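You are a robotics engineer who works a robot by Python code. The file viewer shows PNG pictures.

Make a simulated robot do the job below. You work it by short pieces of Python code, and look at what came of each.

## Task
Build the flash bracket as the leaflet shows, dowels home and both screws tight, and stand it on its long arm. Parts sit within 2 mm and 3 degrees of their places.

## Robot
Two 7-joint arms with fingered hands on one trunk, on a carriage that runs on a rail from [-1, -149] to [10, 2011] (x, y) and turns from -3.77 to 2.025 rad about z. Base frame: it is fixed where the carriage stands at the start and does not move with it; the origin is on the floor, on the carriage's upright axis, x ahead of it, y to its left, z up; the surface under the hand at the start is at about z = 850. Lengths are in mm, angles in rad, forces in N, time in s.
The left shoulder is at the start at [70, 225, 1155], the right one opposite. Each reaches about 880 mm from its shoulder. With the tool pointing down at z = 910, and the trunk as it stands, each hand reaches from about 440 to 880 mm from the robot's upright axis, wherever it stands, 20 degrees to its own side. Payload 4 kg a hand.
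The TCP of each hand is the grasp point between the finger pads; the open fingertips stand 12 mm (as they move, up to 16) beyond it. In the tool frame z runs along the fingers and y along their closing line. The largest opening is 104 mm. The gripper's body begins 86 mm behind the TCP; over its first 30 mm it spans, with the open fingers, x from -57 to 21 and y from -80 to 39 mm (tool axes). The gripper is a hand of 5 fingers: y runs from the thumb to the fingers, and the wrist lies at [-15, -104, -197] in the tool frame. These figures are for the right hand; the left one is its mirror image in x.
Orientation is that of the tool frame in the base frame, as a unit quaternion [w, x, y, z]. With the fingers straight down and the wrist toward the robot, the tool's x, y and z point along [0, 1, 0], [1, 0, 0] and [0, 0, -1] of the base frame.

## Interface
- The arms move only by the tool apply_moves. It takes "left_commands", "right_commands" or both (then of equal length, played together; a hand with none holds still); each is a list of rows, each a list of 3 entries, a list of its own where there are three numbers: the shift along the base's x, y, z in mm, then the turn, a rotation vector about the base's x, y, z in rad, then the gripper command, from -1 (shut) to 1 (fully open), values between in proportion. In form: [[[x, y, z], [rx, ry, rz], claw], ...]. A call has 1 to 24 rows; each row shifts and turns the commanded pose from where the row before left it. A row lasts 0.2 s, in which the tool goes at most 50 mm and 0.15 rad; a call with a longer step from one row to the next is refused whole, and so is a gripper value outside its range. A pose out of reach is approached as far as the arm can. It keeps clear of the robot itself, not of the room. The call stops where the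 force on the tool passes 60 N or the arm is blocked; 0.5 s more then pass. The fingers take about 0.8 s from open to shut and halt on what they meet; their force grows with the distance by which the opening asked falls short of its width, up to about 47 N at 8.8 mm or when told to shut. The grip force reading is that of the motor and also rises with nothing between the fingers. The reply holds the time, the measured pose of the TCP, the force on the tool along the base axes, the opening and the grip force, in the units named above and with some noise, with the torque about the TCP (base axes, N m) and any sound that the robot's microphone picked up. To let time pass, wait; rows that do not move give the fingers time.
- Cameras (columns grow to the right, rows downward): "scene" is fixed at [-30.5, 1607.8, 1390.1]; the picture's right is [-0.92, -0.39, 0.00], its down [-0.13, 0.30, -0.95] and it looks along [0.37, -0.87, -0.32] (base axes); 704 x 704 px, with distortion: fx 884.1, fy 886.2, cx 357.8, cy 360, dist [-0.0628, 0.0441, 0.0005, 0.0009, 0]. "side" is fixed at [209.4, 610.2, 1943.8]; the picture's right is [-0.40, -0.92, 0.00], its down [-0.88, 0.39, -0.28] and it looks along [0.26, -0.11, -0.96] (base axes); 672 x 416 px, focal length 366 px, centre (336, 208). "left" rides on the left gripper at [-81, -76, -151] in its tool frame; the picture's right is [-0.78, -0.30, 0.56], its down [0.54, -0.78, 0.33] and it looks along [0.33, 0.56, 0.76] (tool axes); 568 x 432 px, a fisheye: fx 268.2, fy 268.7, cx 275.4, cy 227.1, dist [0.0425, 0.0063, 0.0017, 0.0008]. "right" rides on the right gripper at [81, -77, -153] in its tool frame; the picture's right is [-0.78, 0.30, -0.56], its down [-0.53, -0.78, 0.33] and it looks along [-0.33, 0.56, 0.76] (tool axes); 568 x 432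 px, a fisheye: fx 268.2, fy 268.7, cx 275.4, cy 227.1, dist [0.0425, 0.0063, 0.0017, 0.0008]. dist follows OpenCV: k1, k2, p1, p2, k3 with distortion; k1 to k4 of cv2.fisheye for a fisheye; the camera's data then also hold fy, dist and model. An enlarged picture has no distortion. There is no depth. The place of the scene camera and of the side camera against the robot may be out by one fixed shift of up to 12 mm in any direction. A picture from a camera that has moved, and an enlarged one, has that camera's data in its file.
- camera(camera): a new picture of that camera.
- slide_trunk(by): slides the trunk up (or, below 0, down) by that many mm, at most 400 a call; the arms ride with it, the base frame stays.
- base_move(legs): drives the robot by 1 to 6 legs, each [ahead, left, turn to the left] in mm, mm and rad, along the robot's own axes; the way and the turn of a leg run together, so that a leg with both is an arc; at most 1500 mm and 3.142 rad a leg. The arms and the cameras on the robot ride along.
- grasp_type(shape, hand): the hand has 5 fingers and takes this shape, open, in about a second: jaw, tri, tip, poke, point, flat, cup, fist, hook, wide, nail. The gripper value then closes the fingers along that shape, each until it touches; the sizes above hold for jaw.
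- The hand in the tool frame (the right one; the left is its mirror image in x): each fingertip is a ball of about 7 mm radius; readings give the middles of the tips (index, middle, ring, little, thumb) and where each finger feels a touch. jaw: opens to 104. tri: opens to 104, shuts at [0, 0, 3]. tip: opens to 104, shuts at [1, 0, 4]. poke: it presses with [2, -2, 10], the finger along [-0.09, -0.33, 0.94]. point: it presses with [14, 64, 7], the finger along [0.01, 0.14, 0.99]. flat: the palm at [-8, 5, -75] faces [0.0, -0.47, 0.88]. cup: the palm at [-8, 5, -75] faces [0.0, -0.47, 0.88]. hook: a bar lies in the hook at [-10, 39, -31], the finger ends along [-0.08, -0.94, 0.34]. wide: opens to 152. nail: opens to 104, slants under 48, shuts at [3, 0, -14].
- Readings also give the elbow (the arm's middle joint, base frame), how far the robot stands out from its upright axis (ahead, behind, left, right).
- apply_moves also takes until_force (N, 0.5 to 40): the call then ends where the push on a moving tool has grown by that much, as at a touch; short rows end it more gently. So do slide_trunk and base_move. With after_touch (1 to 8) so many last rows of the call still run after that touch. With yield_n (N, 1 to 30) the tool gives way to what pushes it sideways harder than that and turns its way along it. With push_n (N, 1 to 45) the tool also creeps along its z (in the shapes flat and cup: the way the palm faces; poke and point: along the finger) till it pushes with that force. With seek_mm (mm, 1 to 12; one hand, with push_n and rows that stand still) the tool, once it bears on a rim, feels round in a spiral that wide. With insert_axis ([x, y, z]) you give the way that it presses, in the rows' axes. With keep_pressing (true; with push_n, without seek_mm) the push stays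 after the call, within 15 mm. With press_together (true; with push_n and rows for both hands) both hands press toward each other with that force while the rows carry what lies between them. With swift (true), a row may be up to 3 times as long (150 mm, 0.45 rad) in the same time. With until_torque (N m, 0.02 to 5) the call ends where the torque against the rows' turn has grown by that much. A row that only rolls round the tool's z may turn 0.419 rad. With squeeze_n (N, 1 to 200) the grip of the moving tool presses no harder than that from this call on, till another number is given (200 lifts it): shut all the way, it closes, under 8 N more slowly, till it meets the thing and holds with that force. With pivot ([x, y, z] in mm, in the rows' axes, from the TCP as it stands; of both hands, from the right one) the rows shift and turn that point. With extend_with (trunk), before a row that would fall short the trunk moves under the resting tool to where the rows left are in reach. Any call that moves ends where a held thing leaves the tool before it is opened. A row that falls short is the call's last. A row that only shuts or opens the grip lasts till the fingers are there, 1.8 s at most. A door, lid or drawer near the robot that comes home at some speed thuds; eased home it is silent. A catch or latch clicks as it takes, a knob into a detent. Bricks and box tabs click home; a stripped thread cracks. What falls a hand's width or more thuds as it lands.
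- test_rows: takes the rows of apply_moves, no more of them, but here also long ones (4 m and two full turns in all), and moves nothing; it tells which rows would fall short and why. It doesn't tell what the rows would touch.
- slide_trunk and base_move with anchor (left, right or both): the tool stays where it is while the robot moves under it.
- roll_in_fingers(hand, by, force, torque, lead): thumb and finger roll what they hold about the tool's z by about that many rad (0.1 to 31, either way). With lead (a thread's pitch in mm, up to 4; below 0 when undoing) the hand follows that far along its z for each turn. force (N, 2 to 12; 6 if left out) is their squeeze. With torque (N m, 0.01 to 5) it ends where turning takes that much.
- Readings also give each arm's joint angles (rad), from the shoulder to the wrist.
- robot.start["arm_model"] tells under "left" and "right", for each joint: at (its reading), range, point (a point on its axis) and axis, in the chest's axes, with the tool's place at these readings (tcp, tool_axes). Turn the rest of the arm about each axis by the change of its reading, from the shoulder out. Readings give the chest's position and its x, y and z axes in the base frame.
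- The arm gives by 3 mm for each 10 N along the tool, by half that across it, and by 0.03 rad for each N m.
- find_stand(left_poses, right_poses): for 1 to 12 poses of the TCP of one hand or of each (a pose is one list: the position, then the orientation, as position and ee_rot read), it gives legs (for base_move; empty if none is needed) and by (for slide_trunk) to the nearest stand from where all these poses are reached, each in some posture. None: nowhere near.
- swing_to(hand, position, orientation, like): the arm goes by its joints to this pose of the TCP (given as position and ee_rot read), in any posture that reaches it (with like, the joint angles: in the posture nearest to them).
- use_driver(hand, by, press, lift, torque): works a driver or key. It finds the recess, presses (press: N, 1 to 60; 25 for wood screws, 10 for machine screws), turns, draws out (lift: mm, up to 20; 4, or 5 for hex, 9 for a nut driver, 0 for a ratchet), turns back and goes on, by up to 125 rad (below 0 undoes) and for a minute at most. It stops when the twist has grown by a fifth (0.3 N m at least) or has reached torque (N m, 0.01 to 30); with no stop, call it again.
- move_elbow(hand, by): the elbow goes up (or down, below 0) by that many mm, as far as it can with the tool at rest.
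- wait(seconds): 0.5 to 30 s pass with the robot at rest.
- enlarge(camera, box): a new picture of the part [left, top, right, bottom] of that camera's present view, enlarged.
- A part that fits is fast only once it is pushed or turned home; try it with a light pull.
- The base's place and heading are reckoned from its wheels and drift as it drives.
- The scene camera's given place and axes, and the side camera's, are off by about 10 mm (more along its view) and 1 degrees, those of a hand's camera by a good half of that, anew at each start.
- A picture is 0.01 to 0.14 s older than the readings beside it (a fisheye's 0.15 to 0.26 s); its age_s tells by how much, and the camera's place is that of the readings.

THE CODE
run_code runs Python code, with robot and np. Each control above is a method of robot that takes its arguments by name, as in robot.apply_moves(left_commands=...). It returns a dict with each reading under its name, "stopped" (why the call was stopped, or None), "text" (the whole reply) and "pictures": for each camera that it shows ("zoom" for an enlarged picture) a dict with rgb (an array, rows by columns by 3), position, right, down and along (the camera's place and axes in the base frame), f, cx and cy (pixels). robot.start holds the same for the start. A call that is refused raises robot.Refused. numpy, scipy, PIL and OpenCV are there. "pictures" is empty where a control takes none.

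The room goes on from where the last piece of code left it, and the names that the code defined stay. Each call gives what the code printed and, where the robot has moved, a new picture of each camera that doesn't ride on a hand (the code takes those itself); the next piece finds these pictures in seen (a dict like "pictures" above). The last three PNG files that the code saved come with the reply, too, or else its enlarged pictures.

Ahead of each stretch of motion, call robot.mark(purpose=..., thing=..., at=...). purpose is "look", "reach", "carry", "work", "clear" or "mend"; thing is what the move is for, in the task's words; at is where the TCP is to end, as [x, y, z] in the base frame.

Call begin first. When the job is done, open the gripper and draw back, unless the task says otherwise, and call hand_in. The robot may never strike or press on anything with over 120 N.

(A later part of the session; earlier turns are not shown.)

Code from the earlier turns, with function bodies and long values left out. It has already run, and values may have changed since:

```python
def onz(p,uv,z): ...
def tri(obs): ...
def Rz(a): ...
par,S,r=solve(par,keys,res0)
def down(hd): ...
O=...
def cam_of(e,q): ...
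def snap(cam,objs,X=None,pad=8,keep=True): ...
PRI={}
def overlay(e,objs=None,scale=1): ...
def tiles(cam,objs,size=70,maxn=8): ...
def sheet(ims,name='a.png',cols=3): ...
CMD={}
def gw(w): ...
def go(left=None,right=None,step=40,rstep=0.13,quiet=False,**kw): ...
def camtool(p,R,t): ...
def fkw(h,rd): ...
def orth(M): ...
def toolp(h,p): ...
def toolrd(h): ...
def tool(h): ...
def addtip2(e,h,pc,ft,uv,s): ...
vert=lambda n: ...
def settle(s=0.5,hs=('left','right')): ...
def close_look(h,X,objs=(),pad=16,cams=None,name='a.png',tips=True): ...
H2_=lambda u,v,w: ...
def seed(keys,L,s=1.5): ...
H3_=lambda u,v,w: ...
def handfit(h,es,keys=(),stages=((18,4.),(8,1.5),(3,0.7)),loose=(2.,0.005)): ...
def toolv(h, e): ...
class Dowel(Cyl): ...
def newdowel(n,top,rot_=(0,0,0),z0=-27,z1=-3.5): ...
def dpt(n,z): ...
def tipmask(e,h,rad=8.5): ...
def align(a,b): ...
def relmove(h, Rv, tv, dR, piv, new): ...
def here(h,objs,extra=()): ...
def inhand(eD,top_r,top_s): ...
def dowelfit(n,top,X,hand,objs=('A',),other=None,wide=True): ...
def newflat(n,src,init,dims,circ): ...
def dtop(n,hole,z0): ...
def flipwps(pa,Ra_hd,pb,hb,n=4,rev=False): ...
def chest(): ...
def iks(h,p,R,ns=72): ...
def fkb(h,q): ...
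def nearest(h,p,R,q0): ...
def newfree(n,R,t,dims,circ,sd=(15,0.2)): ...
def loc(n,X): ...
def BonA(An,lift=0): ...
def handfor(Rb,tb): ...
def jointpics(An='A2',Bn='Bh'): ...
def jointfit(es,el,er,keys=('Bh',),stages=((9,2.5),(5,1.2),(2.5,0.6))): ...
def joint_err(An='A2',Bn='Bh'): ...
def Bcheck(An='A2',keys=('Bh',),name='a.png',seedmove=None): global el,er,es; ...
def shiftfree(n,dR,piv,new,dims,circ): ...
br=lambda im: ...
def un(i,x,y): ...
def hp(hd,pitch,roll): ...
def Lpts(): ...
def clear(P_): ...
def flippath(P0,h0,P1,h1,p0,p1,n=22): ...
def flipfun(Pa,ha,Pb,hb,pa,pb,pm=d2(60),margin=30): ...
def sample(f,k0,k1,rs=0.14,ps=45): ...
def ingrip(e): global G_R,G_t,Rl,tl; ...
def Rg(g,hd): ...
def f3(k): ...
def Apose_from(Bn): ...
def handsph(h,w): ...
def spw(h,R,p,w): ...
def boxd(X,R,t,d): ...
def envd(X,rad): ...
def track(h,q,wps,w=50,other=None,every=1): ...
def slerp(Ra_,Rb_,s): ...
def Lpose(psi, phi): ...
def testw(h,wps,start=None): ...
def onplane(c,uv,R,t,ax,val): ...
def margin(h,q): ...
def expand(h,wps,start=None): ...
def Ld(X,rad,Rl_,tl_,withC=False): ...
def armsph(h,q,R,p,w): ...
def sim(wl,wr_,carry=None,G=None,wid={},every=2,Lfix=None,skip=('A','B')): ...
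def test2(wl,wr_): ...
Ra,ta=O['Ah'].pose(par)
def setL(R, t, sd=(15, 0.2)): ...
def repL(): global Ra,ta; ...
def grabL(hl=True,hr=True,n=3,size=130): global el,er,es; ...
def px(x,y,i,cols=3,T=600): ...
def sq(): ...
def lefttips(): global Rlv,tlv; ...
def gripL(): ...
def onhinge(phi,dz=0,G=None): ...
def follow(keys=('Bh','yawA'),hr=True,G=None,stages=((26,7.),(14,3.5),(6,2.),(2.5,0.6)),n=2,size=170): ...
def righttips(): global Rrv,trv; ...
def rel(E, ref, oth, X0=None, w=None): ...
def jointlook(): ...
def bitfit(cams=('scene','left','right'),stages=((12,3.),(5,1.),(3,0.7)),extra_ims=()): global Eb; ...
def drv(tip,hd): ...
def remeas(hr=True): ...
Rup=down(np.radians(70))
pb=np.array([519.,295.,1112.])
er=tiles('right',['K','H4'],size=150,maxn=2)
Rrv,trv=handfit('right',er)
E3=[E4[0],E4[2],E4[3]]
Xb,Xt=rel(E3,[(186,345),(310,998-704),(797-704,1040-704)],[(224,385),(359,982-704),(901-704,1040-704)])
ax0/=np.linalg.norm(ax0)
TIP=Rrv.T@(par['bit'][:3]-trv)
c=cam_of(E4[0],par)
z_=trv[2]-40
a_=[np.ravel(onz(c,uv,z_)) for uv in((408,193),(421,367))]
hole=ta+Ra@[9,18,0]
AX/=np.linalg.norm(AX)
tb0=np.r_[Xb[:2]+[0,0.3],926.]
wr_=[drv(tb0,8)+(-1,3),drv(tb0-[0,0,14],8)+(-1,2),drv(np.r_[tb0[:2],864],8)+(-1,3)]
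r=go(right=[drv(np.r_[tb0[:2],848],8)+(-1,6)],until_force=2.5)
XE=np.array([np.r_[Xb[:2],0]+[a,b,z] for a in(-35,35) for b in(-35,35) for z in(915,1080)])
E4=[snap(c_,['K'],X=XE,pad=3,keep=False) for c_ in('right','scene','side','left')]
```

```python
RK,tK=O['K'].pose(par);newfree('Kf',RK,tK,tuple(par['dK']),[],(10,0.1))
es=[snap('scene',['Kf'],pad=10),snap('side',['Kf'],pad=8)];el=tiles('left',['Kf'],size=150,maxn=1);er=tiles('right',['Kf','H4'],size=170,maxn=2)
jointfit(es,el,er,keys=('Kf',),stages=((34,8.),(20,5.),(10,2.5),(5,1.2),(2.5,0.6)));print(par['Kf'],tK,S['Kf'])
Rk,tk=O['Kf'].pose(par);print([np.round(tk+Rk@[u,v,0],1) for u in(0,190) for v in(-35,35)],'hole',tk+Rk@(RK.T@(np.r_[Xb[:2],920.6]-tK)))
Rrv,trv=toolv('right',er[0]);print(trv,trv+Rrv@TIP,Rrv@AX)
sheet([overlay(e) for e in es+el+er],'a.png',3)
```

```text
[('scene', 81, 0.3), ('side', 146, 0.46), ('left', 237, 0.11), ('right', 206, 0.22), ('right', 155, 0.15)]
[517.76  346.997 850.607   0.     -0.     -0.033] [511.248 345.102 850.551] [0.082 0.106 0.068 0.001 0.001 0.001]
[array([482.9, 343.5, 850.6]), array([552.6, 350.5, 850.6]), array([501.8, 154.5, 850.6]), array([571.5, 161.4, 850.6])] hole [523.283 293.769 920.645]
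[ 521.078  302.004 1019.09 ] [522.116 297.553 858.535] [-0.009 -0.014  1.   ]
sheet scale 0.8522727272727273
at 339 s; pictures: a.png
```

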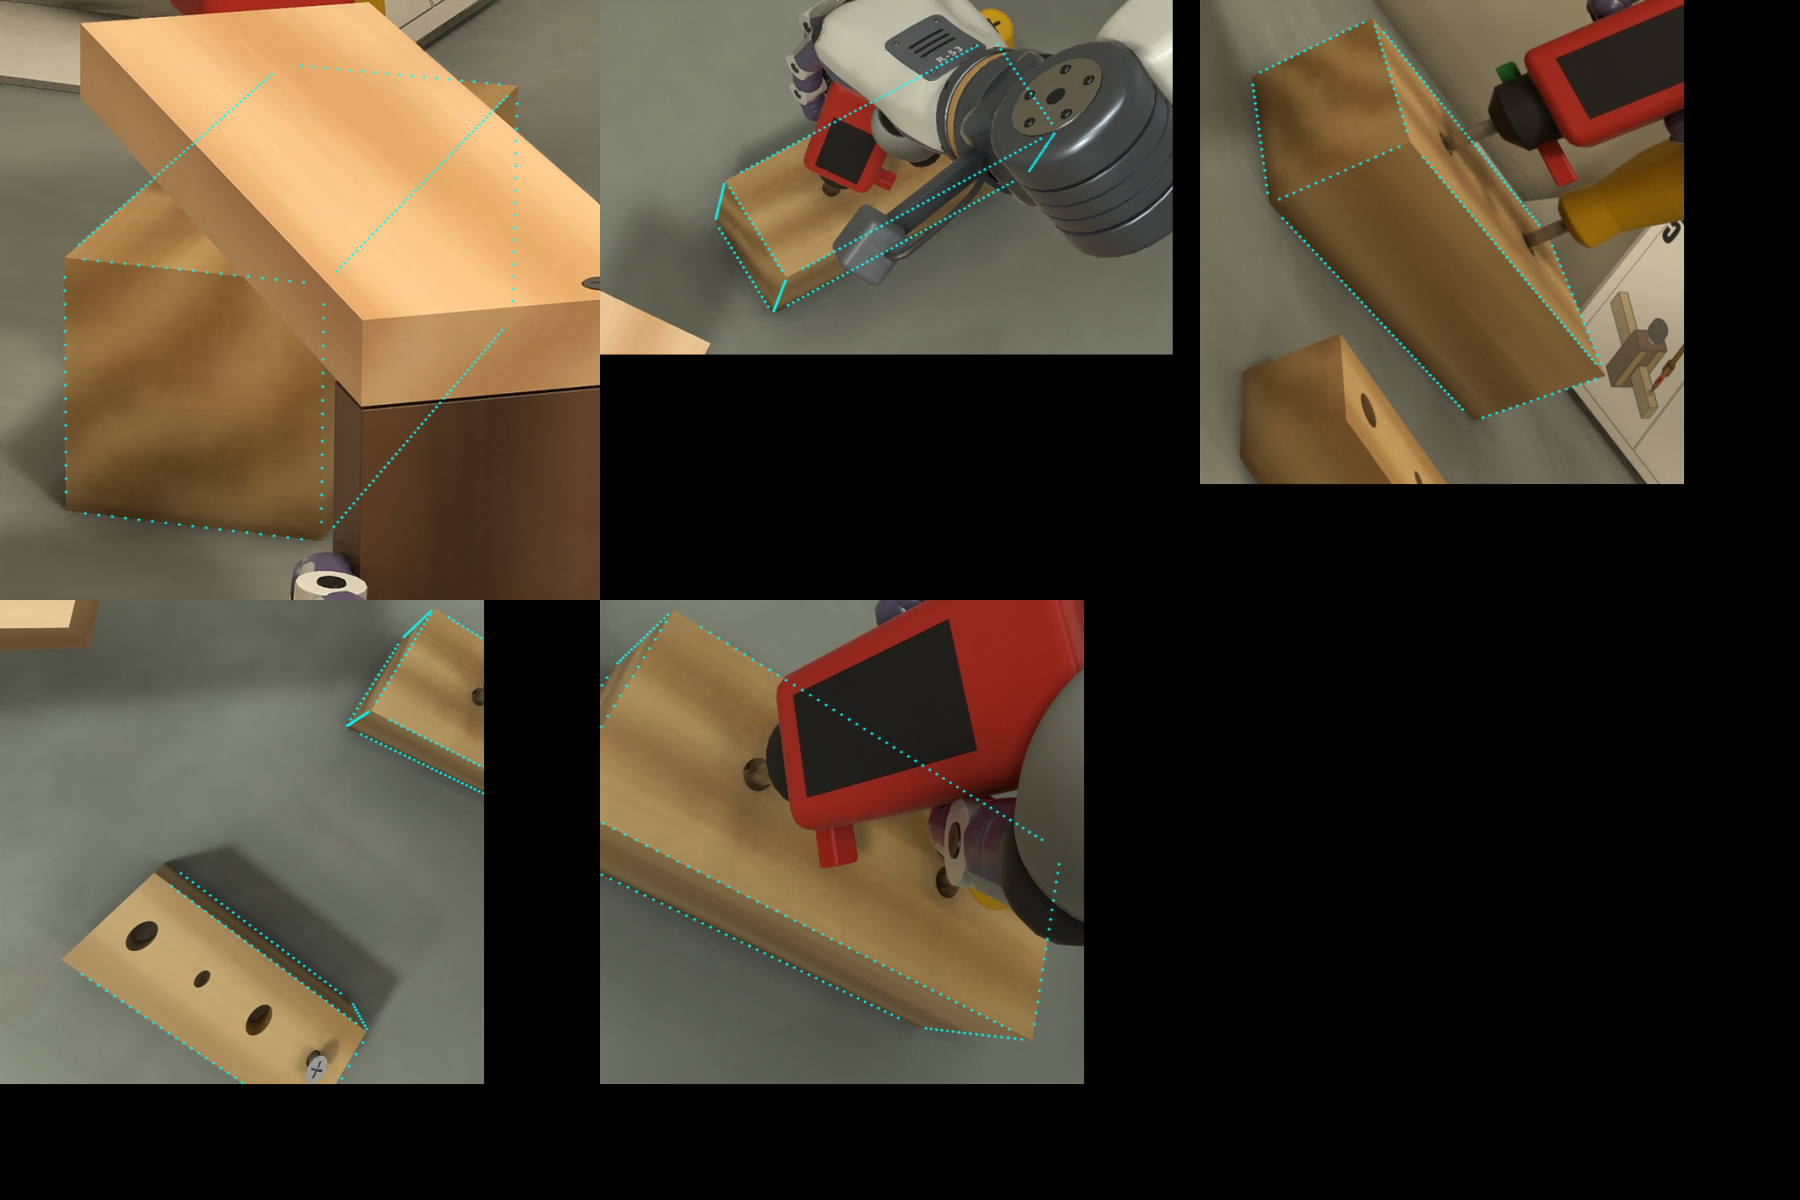

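```python
par['K']=np.array([517.76,347.0,-1.438-0.033]);CMD['right']=(Rrv,trv)
r=go(right=[(None,None,gw(86),1),(None,None,None,2)]);print(r['right_fingertips'])
er=tiles('right',['K','H4'],size=170,maxn=2);Rrv,trv=handfit('right',er)
XE=np.array([np.r_[523,294,0]+[a,b,z] for a in(-30,30) for b in(-30,30) for z in(915,1080)])
E4=[snap(c_,['K'],X=XE,pad=3,keep=False) for c_ in('right','scene','side','left')]
sheet([e['p']['rgb'] for e in E4],'b.png',2)
```

```text
t 340.5 stopped: None
right [ 520.1  300.3 1019.7] y [0.988 0.135 0.076] z [ 0.076  0.008 -0.997] F [-0.3, -0.3, 0.0] T [-0.04, 0.0, -0.02] w 87.7 g 0.1 q [2.059, 0.55, -1.951, 2.037, -1.943, 1.506, -1.232] elb [493.2, -24.1, 1285.9]
left_mean force: [1.69, 0.43, 1.99] | left_touch: [[-4.5, 33.8, 4.0], [11.6, 34.4, 3.8], [28.1, 32.6, -0.6], [42.9, 30.9, -6.9], [-1.0, -36.7, 2.2]] | right_mean force: [0.74, 0.26, -0.95] | right joints allow a turn about the tool's z of: [4.887, -1.222] | stops so far: 1, the hardest at 65 N
right off cmd [-2.05  -1.595 -0.27 ] [-0.012  0.005 -0.003]
[[6.0, 49.7, 4.0], [-10.9, 49.4, 4.4], [-26.8, 50.1, 0.6], [-42.7, 49.8, -15.9], [0.2, -51.3, 2.8]]
[('right', 171, 0.22), ('right', 92, 0.28)]
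nr82 [ 0.392 -0.166 -0.366  0.003 -0.003 -0.002]
at 341 s; pictures: scene, side, b.png
```

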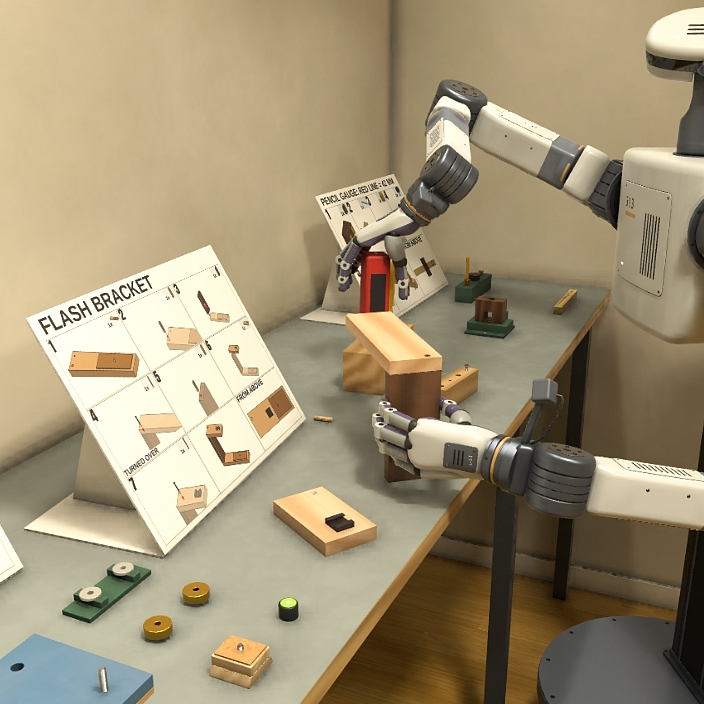

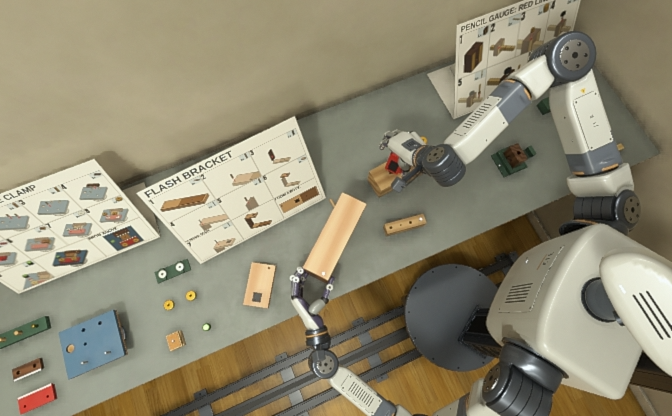

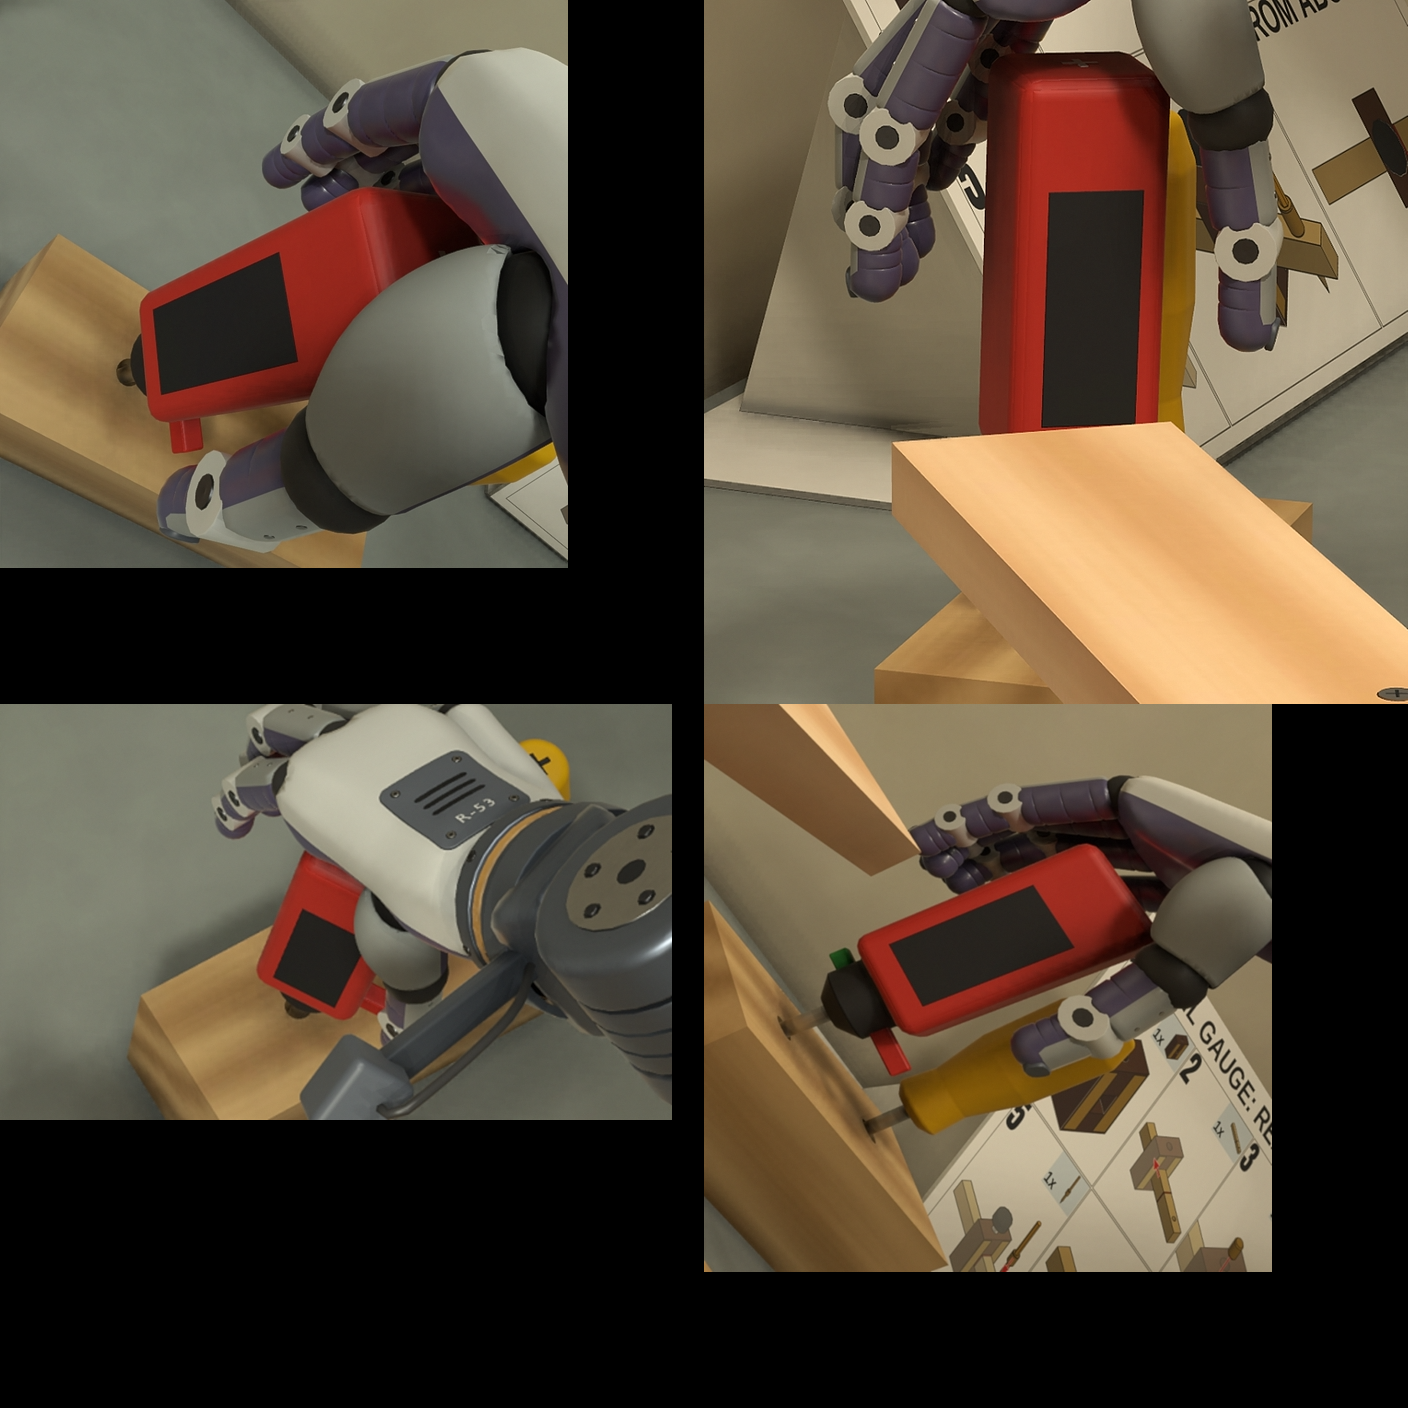

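```python
C4=[cam_of(e,par) for e in E4];C4[0]=cam_of(dict(E4[0],nu=er[0]['nu']),par)
pads=[[(279,253),(1049-704,193),(302,909-704),(1035-704,885-704)],[(297,361),(1144-704,191),None,(1074-704,945-704)],[(161,394),(1135-704,423),(337,1008-704),(923-704,1006-704)],[(153,312),(1042-704,427),(274,978-704),(889-704,944-704)]]
PC=[]
for p_ in pads:
    X,res=tri([(c,u) for c,u in zip(C4,p_) if u is not None]);PC.append(X);print(X,np.round(res,1))
PC=np.array(PC);up=(PC[0]+PC[1]-PC[2]-PC[3])/2;yy=(PC[0]+PC[3]-PC[1]-PC[2])/2;print(np.linalg.norm(up),np.linalg.norm(yy));up/=np.linalg.norm(up);yy-=up*(yy@up);yy/=np.linalg.norm(yy)
RDv=np.c_[np.cross(yy,-up),yy,-up];print(RDv,np.degrees(np.arctan2(yy[1],yy[0])));cen=PC.mean(0)
top=np.ravel(onz(C4[1],(1080-704,63),1076.3));print('cross',top,RDv.T@(top-cen))
# heading from the right camera alone: pad plane fixed by its top and bottom heights
a_=[np.ravel(onz(C4[0],pads[i][0],PC[[0,1]if i<2 else[2,3],2].mean())) for i in range(4)];print([np.degrees(np.arctan2(*(a_[i]-a_[j])[1::-1])) for i,j in((0,1),(3,2))],np.mean(a_,0),cen,trv)
```

```text
[ 517.739  315.478 1046.857] [0.6 0.3 0.8 0.2]
[ 497.437  299.724 1046.007] [0.6 0.5 0.9]
[498.436 301.002 982.244] [0.1 0.2 0.5 0.7]
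[518.448 317.08  982.94 ] [0.8 0.2 0.2 0.8]
63.86164663256349 25.694824669905554
[[-0.62   0.785  0.013]
 [ 0.785  0.62   0.023]
 [ 0.009  0.024 -1.   ]] 38.298514858206694
cross [ 519.737  289.953 1076.3  ] [-21.098  -0.671 -62.024]
[np.float64(36.53891174019661), np.float64(37.38646410555019)] [ 507.765  307.897 1014.512] [ 508.015  308.321 1014.512] [ 519.286  300.902 1019.258]
at 341 s; pictures: none, as the robot has not moved
```

```python
CMD['right']=(Rrv,trv);zD=RDv[:,2];yD=np.array([np.cos(np.radians(37.6)),np.sin(np.radians(37.6)),0]);yD-=zD*(yD@zD);yD/=np.linalg.norm(yD);RD=np.c_[np.cross(yD,zD),yD,zD]
axD=cen-RD[:,0]*21.15;pgr=axD+RD[:,0]*10.3-RD[:,1]*1.5
robot.mark(purpose='mend',thing='driver',at=[float(x) for x in pgr])
wr_=[(pgr-zD*4,RD,gw(70),5),(None,None,gw(60),1),(None,None,None,1)];test2(None,wr_);r=go(right=wr_)
r=go(right=[(pgr+zD*14,RD,gw(60),9)],until_force=2)
er=tiles('right',['K','H4'],size=170,maxn=2);Rrv,trv=handfit('right',er);print('axis in tool',Rrv.T@(axD-trv),Rrv.T@RD)
E4=[snap(c_,['K'],X=XE+[0,0,15],pad=3,keep=False) for c_ in('right','scene','side','left')]
sheet([e['p']['rgb'] for e in E4],'b.png',2)
```

```text
7 rows: every row is in reach
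t 342.8 stopped: None
right [ 513.4  298.6 1017.1] y [0.794 0.607 0.023] z [ 0.014  0.02  -1.   ] F [0.4, 0.5, -0.8] T [-0.01, 0.03, -0.03] w 59.5 g 0.1 q [2.04, 0.75, -1.925, 2.096, -1.953, 1.173, -1.77] elb [496.2, -92.9, 1265.9]
left_mean force: [0.18, -0.59, 1.25] | left_touch: [[-5.7, 34.4, 4.1], [11.4, 34.5, 4.2], [28.0, 33.6, 0.0], [43.8, 31.9, -6.7], [-0.1, -36.1, 1.9]] | right_mean force: [0.24, 0.0, -0.08] | right joints allow a turn about the tool's z of: [5.411, -0.698] | stops so far: 1, the hardest at 65 N
right off cmd [ 0.124 -1.093  0.016] [-0.001 -0.001 -0.007]
t 345.2 stopped: stopped in row 9 (right hand): the force on the tool changed by as much as was asked; the commanded pose now lies on the row's line, as far along as the tool got
right [ 512.1  297.9 1003.8] y [0.794 0.607 0.028] z [ 0.018  0.022 -1.   ] F [0.1, 0.8, 1.3] T [-0.06, -0.02, 0.0] w 59.6 g 0.0 q [2.011, 0.749, -1.937, 2.105, -1.997, 1.164, -1.745] elb [501.6, -87.8, 1257.9]
left_touch: [[-5.5, 33.8, 4.3], [10.7, 34.0, 3.9], [28.0, 34.1, 1.0], [43.5, 31.6, -7.2], [0.1, -36.5, 1.6]] | right_touch: [-, -, [-25.8, 25.5, -69.6], -, -] | right joints allow a turn about the tool's z of: [5.411, -0.698] | stops so far: 1, the hardest at 65 N | stopped in row 9 (right hand): the force on the tool changed by as much as was asked; the commanded pose now lies on the row's line, as far along as the tool got
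right off cmd [-0.898 -0.964  4.145] [-0.003 -0.003 -0.005]
[('right', 90, 0.16), ('right', 99, 0.08)]
nr84 [-0.428  0.755  0.277  0.004 -0.002 -0.   ]
axis in tool [-10.51    2.716 -10.573] [[ 1.     0.002  0.002]
 [-0.002  1.    -0.003]
 [-0.002  0.003  1.   ]]
at 351 s; pictures: scene, side, b.png
```

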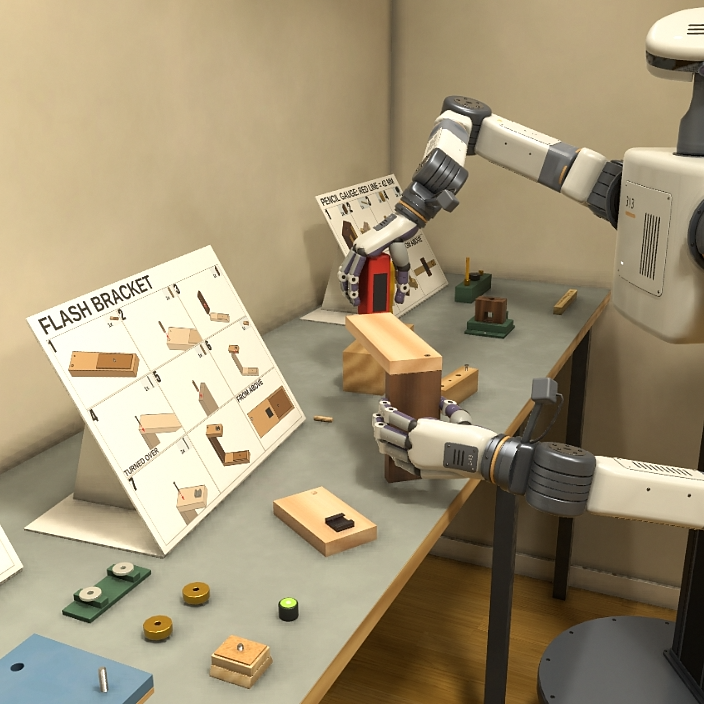

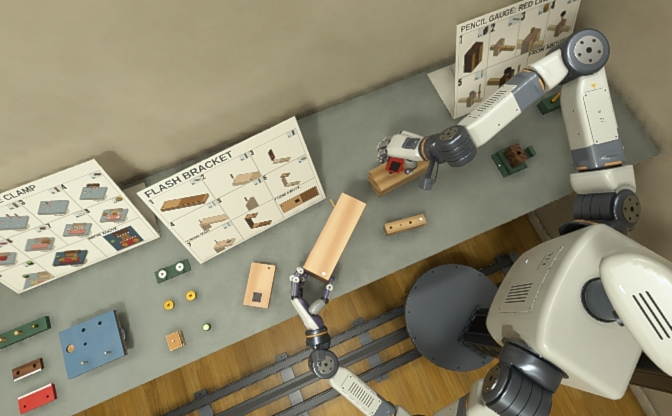

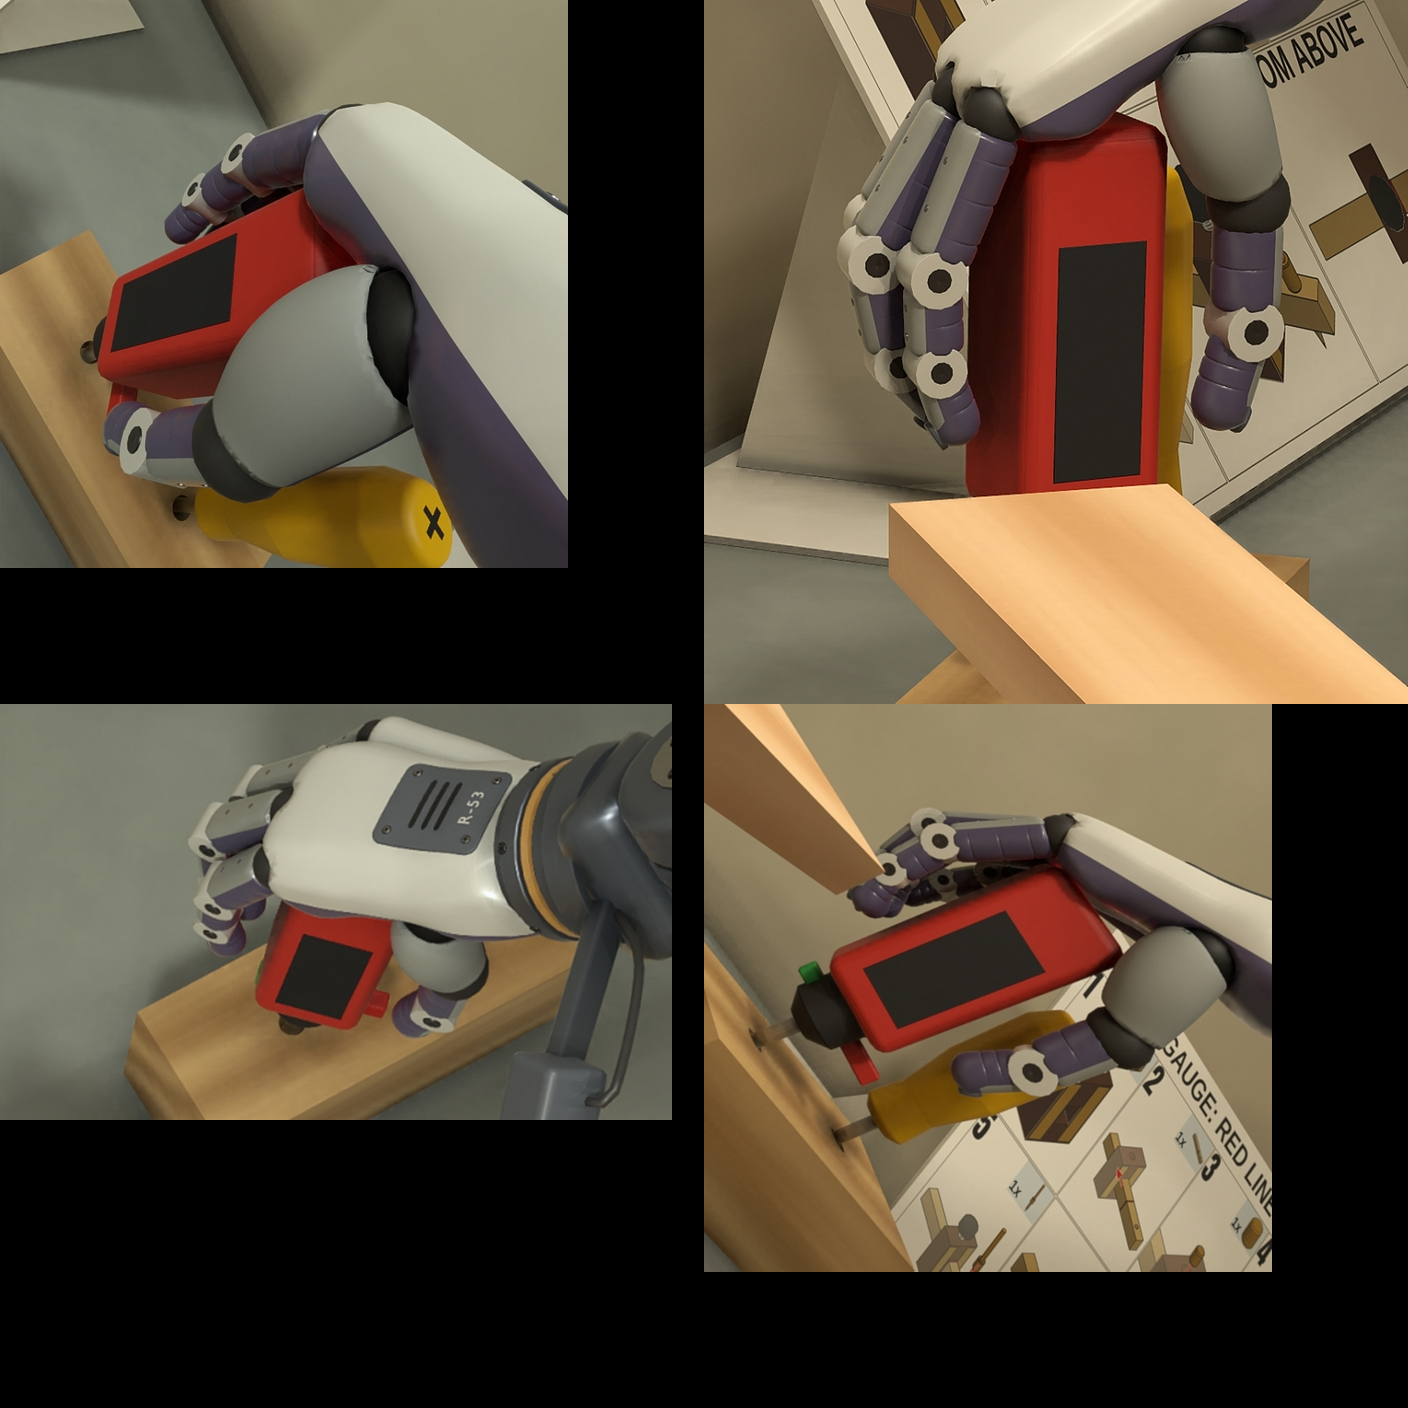

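```python
CMD['right']=(Rrv,trv)
r=go(right=[(trv-Rrv[:,2]*3.0+Rrv[:,1]*0.5,None,gw(58),1),(None,None,-1,1),(None,None,None,3)],squeeze_n=200);print(r['right_fingertips'])
```

```text
t 355.1 stopped: None
right [ 514.   297.6 1003.9] y [0.796 0.605 0.024] z [ 0.013  0.022 -1.   ] F [-1.2, 1.0, -0.6] T [0.01, 0.06, 0.01] w 31.9 g 32.9 q [2.014, 0.75, -1.934, 2.103, -1.988, 1.164, -1.749] elb [500.4, -91.9, 1256.3]
left_mean force: [0.53, -0.32, 0.04] | left_touch: [[-6.0, 34.1, 4.0], [11.3, 34.2, 3.3], [26.5, 33.6, -0.9], [43.1, 32.1, -8.4], [-1.2, -36.2, 1.8]] | right_mean force: [-0.24, 0.67, -0.17] | right_touch: [[3.9, 19.4, 3.9], [-13.2, 27.1, 3.1], [-23.8, 25.8, -0.2], -, [-0.5, -22.5, 2.7]] | right joints allow a turn about the tool's z of: [5.411, -0.698] | stops so far: 1, the hardest at 65 N
right off cmd [ 1.056  0.285 -1.417] [ 0.001  0.004 -0.005]
[[4.0, 24.5, 4.3], [-11.2, 31.9, 2.4], [-29.6, 29.0, -0.2], [-42.6, 22.5, -12.2], [2.0, -26.3, 3.1]]
at 355 s; pictures: scene, side
```

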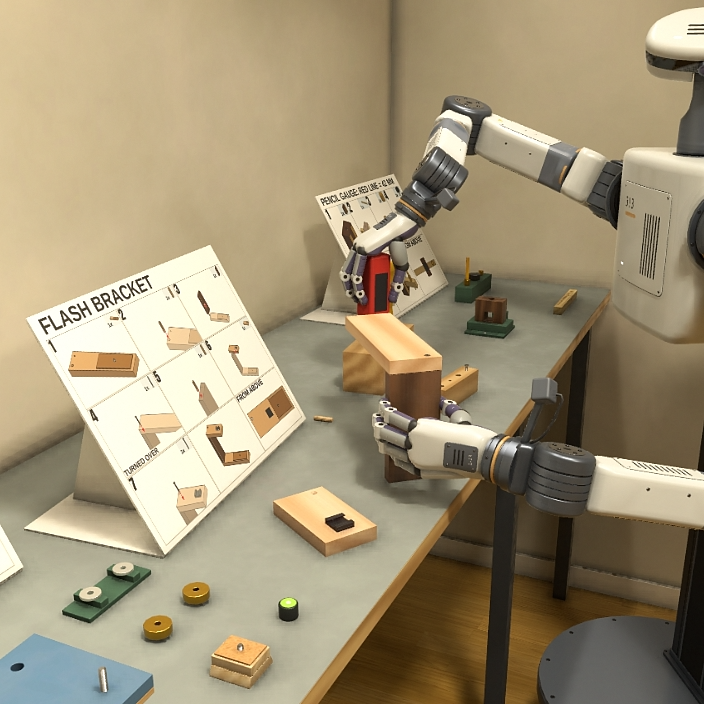

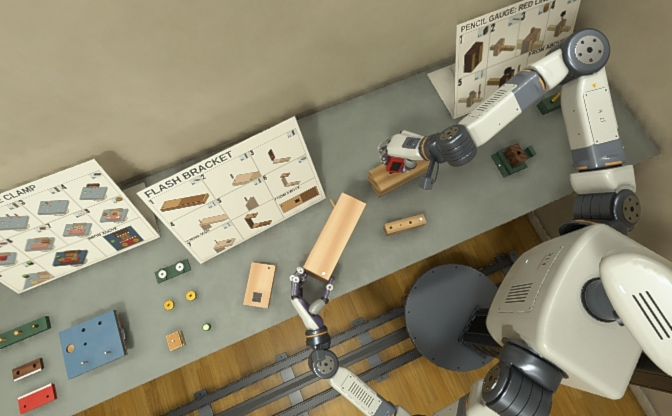

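```python
r=settle(0.5,('right',));print(r['right_fingertips'])
er=tiles('right',['K','H4'],size=170,maxn=2);Rrv,trv=handfit('right',er)
E4=[snap(c_,['K'],X=XE+[0,0,15],pad=3,keep=False) for c_ in('right','scene','side','left')]
sheet([e['p']['rgb'] for e in E4],'b.png',2)
```

```text
t 355.6 stopped: None
right [ 514.1  297.5 1004. ] y [0.796 0.605 0.022] z [ 0.012  0.021 -1.   ] F [-0.5, -0.3, -0.3] T [-0.04, 0.05, 0.01] w 33.1 g 32.9 q [2.014, 0.749, -1.934, 2.103, -1.986, 1.166, -1.749] elb [500.0, -91.9, 1257.2]
left_mean force: [0.19, -0.11, 0.41] | left_touch: [[-6.1, 33.5, 3.8], [10.7, 33.7, 4.4], [27.2, 33.2, -0.7], [42.7, 32.3, -8.3], [-0.9, -35.7, 1.6]] | right_mean force: [-0.52, -0.13, -0.01] | right_touch: [[5.1, 20.0, 4.2], [-12.1, 27.5, 3.8], [-24.0, 26.1, 0.3], -, [0.0, -22.4, 3.2]] | stops so far: 1, the hardest at 65 N
[[5.4, 22.9, 4.0], [-11.3, 30.8, 4.1], [-27.8, 28.0, 0.7], [-42.6, 22.5, -12.2], [2.0, -26.3, 3.1]]
[('right', 113, 0.15), ('right', 98, 0.12)]
nr86 [-0.38   1.013 -1.13   0.006 -0.003  0.   ]
at 356 s; pictures: scene, side, b.png
```

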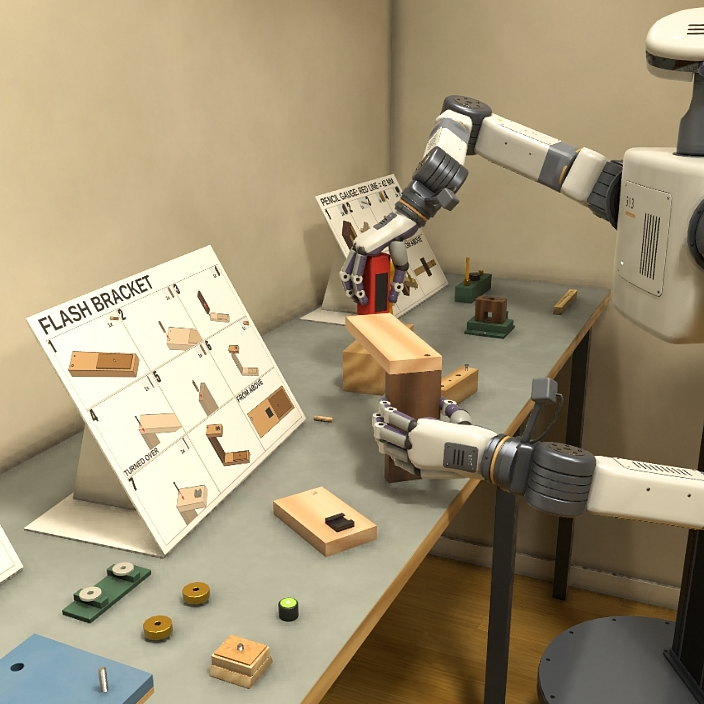

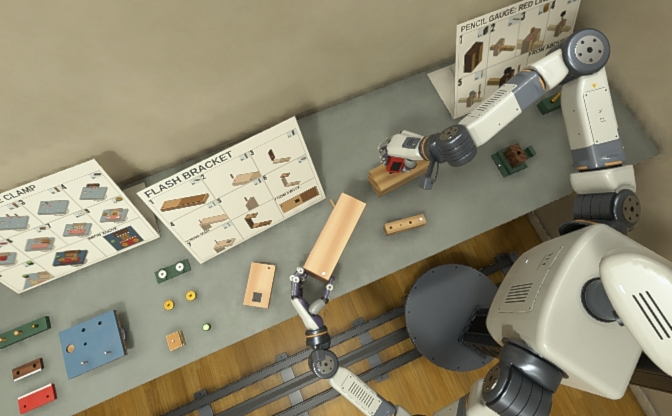

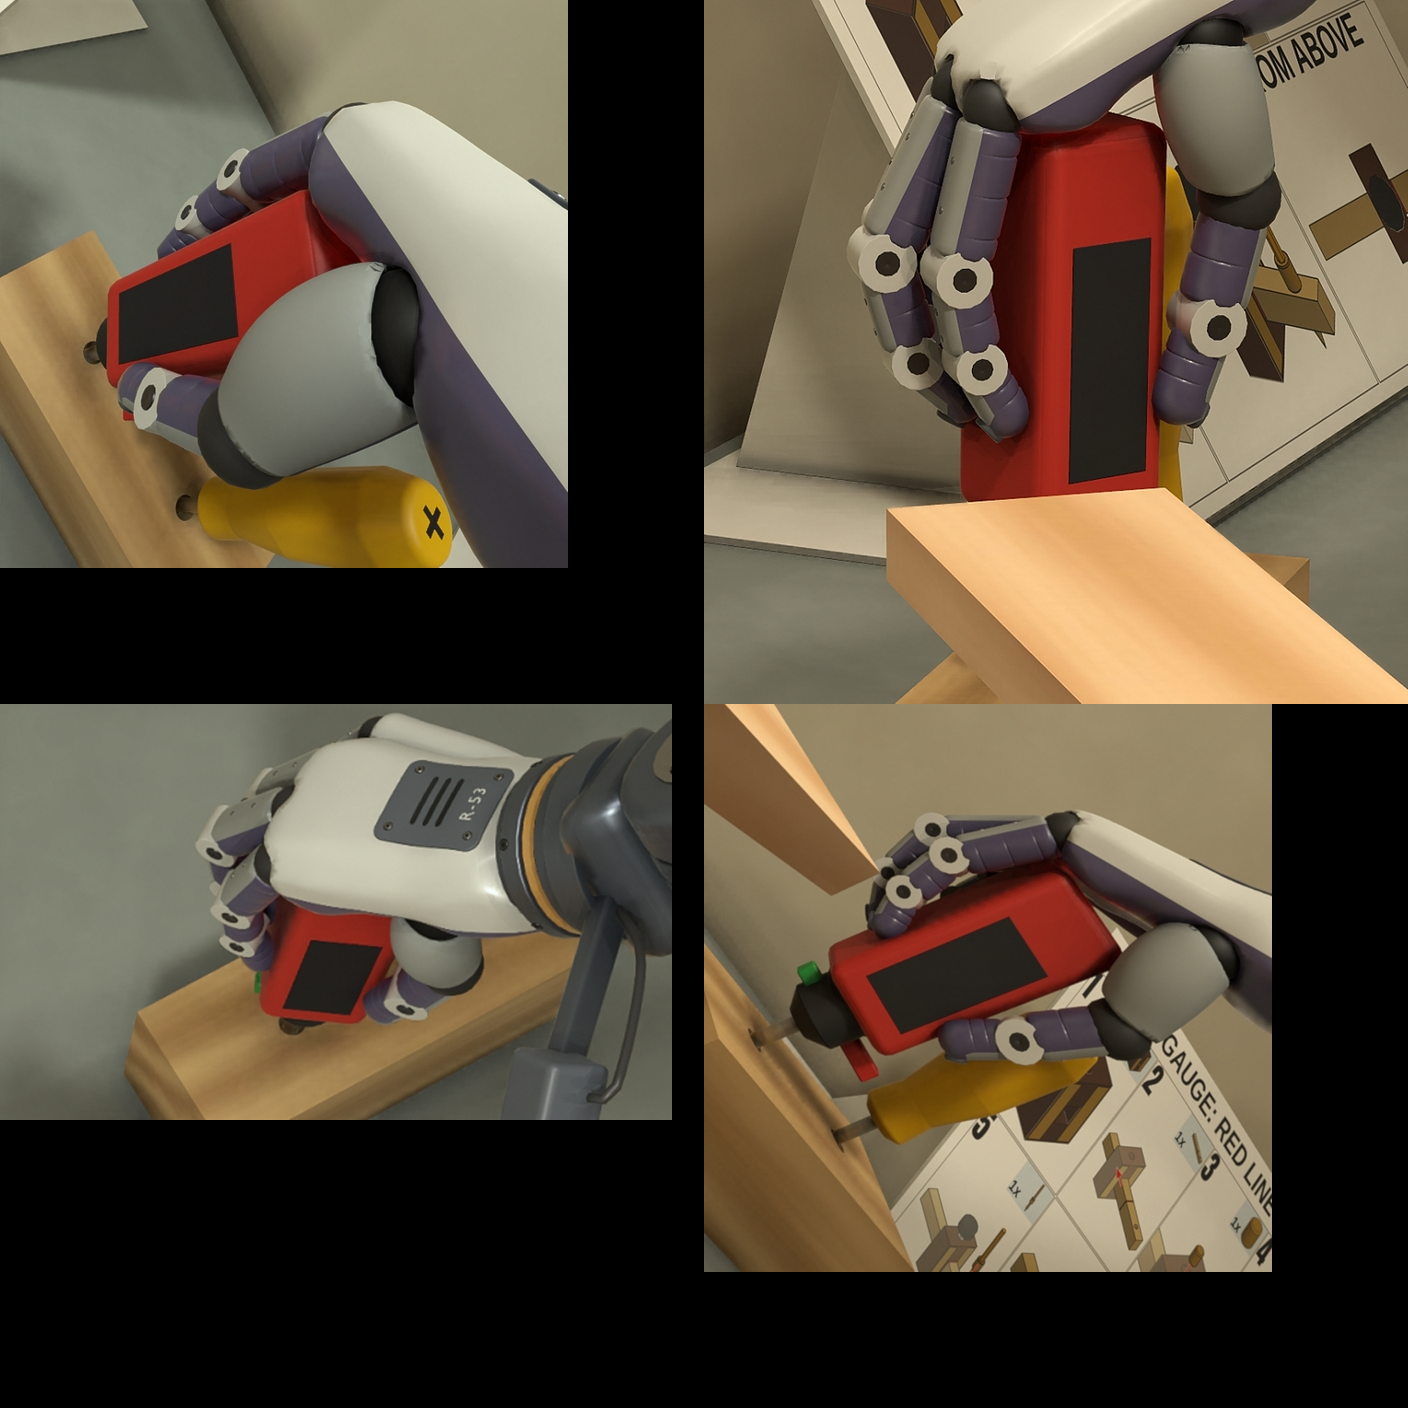

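```python
def padpose(pads,E):
    C4=[cam_of(e,par) for e in E];C4[0]=cam_of(dict(E[0],nu=er[0]['nu']),par);PC=[]
    for p_ in pads:
        X,res=tri([(c,u) for c,u in zip(C4,p_) if u is not None]);PC.append(X);print(X,np.round(res,1))
    PC=np.array(PC);up=(PC[0]+PC[1]-PC[2]-PC[3])/2;up/=np.linalg.norm(up)
    a_=np.array([np.ravel(onz(C4[0],pads[i][0],PC[[0,1]if i<2 else[2,3],2].mean())) for i in range(4)]);yy=a_[0]+a_[3]-a_[1]-a_[2];y2=PC[0]+PC[3]-PC[1]-PC[2]
    print('heading',np.degrees(np.arctan2(yy[1],yy[0])),np.degrees(np.arctan2(y2[1],y2[0])));yy=yy/np.linalg.norm(yy)+y2/np.linalg.norm(y2);yy-=up*(yy@up);yy/=np.linalg.norm(yy)
    R=np.c_[np.cross(yy,-up),yy,-up];return R,(PC.mean(0)+a_.mean(0))/2-R[:,0]*21.15
RD,axD=padpose([[(230,243),(1073-704,249),(312,940-704),(1011-704,917-704)],[(238,335),(1150-704,238),(382,947-704),(1048-704,974-704)],[(120,365),(1146-704,471),(352,1015-704),(900-704,1033-704)],[(119,295),(1069-704,483),(283,1010-704),(867-704,975-704)]],E4)
print(RD,axD,'in tool',Rrv.T@(axD-trv))
CMD['right']=(Rrv,trv);RD2=RD@Rz(np.radians(2.5));pgr=axD+RD[:,0]*10.8+RD[:,1]*0.0+RD[:,2]*2.5
wr_=[(None,None,gw(70),1),(pgr,RD2,gw(66),4),(None,None,gw(54),1),(None,None,None,2)];test2(None,wr_);print(pgr)
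```

```text
[ 511.307  312.53  1046.343] [0.1 0.3 0.3 0.3]
[ 498.983  290.299 1045.706] [0.2 0.7 0.3 0.6]
[498.906 291.153 981.505] [0.3 0.8 0.6 1.2]
[511.066 314.21  982.54 ] [0.7 0.6 0.5 0.9]
heading 60.69011468619753 61.602356002975576
[[-0.876  0.483 -0.002]
 [ 0.482  0.876  0.02 ]
 [ 0.012  0.016 -1.   ]] [ 523.618  291.754 1013.776] in tool [-11.819   4.948  -7.915]
8 rows: every row is in reach
[ 514.153  297.013 1011.403]
at 356 s; pictures: scene, side
```

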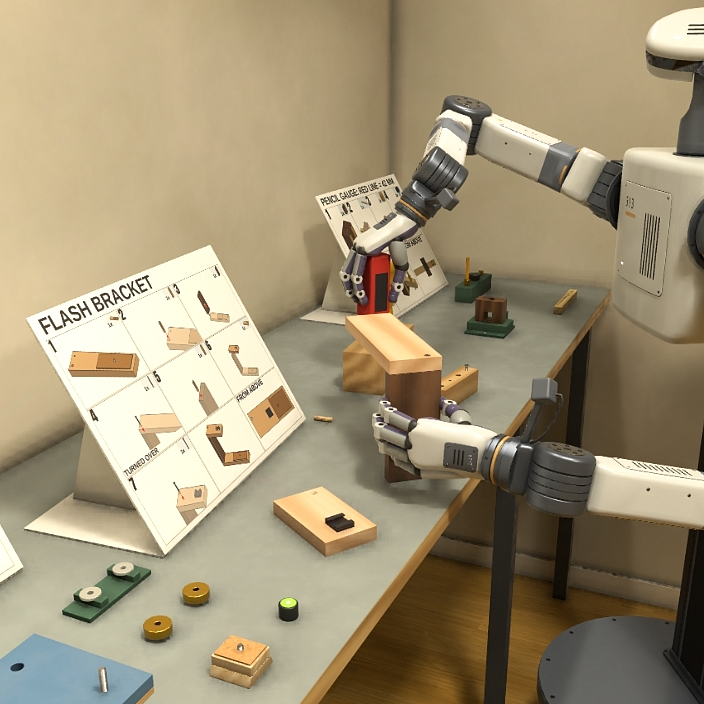

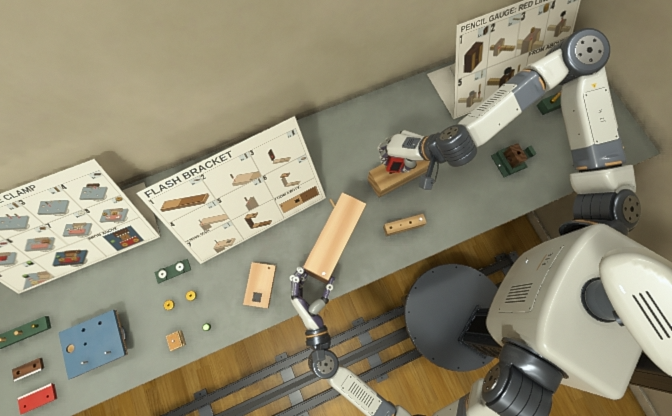

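```python
robot.mark(purpose='mend',thing='driver',at=[float(x) for x in pgr])
r=go(right=wr_[:3]+[(None,None,-1,1),(None,None,None,2)],squeeze_n=7);print(r['right_fingertips'])
er=tiles('right',['K','H4'],size=170,maxn=2);Rrv,trv=handfit('right',er);print(Rrv.T@(axD-trv))
E4=[snap(c_,['K'],X=XE+[0,0,15],pad=3,keep=False) for c_ in('right','scene','side','left')]
sheet([e['p']['rgb'] for e in E4],'b.png',2)
```

```text
t 360.5 stopped: None
right [ 515.1  297.9 1010.8] y [0.524 0.852 0.012] z [-0.002  0.015 -1.   ] F [0.9, 0.4, -0.7] T [0.01, -0.02, -0.01] w 36.4 g 7.0 q [1.993, 0.845, -1.908, 2.049, -1.817, 0.949, -2.265] elb [493.8, -119.4, 1242.8]
left_mean force: [0.38, -0.28, 0.15] | left_touch: [[-5.4, 33.4, 4.0], [11.3, 34.5, 4.1], [27.7, 32.4, -0.7], [43.3, 31.4, -7.8], [-0.2, -35.6, 1.5]] | right_mean force: [0.01, -0.06, 0.29] | right_touch: [[6.1, 18.3, 4.1], [-11.9, 20.1, 3.8], [-27.1, 19.9, -0.4], -, [1.1, -22.3, 2.5]] | right joints allow a turn about the tool's z of: [5.76, -0.349] | stops so far: 1, the hardest at 65 N
right off cmd [0.952 0.699 0.416] [-0.004  0.    -0.008]
[[6.0, 23.6, 4.3], [-11.1, 25.4, 3.4], [-28.3, 25.7, 0.2], [-42.2, 21.8, -13.1], [1.3, -27.8, 3.0]]
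[('right', 209, 0.24), ('right', 158, 0.18)]
nr87 [-0.059  1.868 -0.839  0.006 -0.002 -0.006]
[-10.32    0.35   -1.962]
at 361 s; pictures: scene, side, b.png
```

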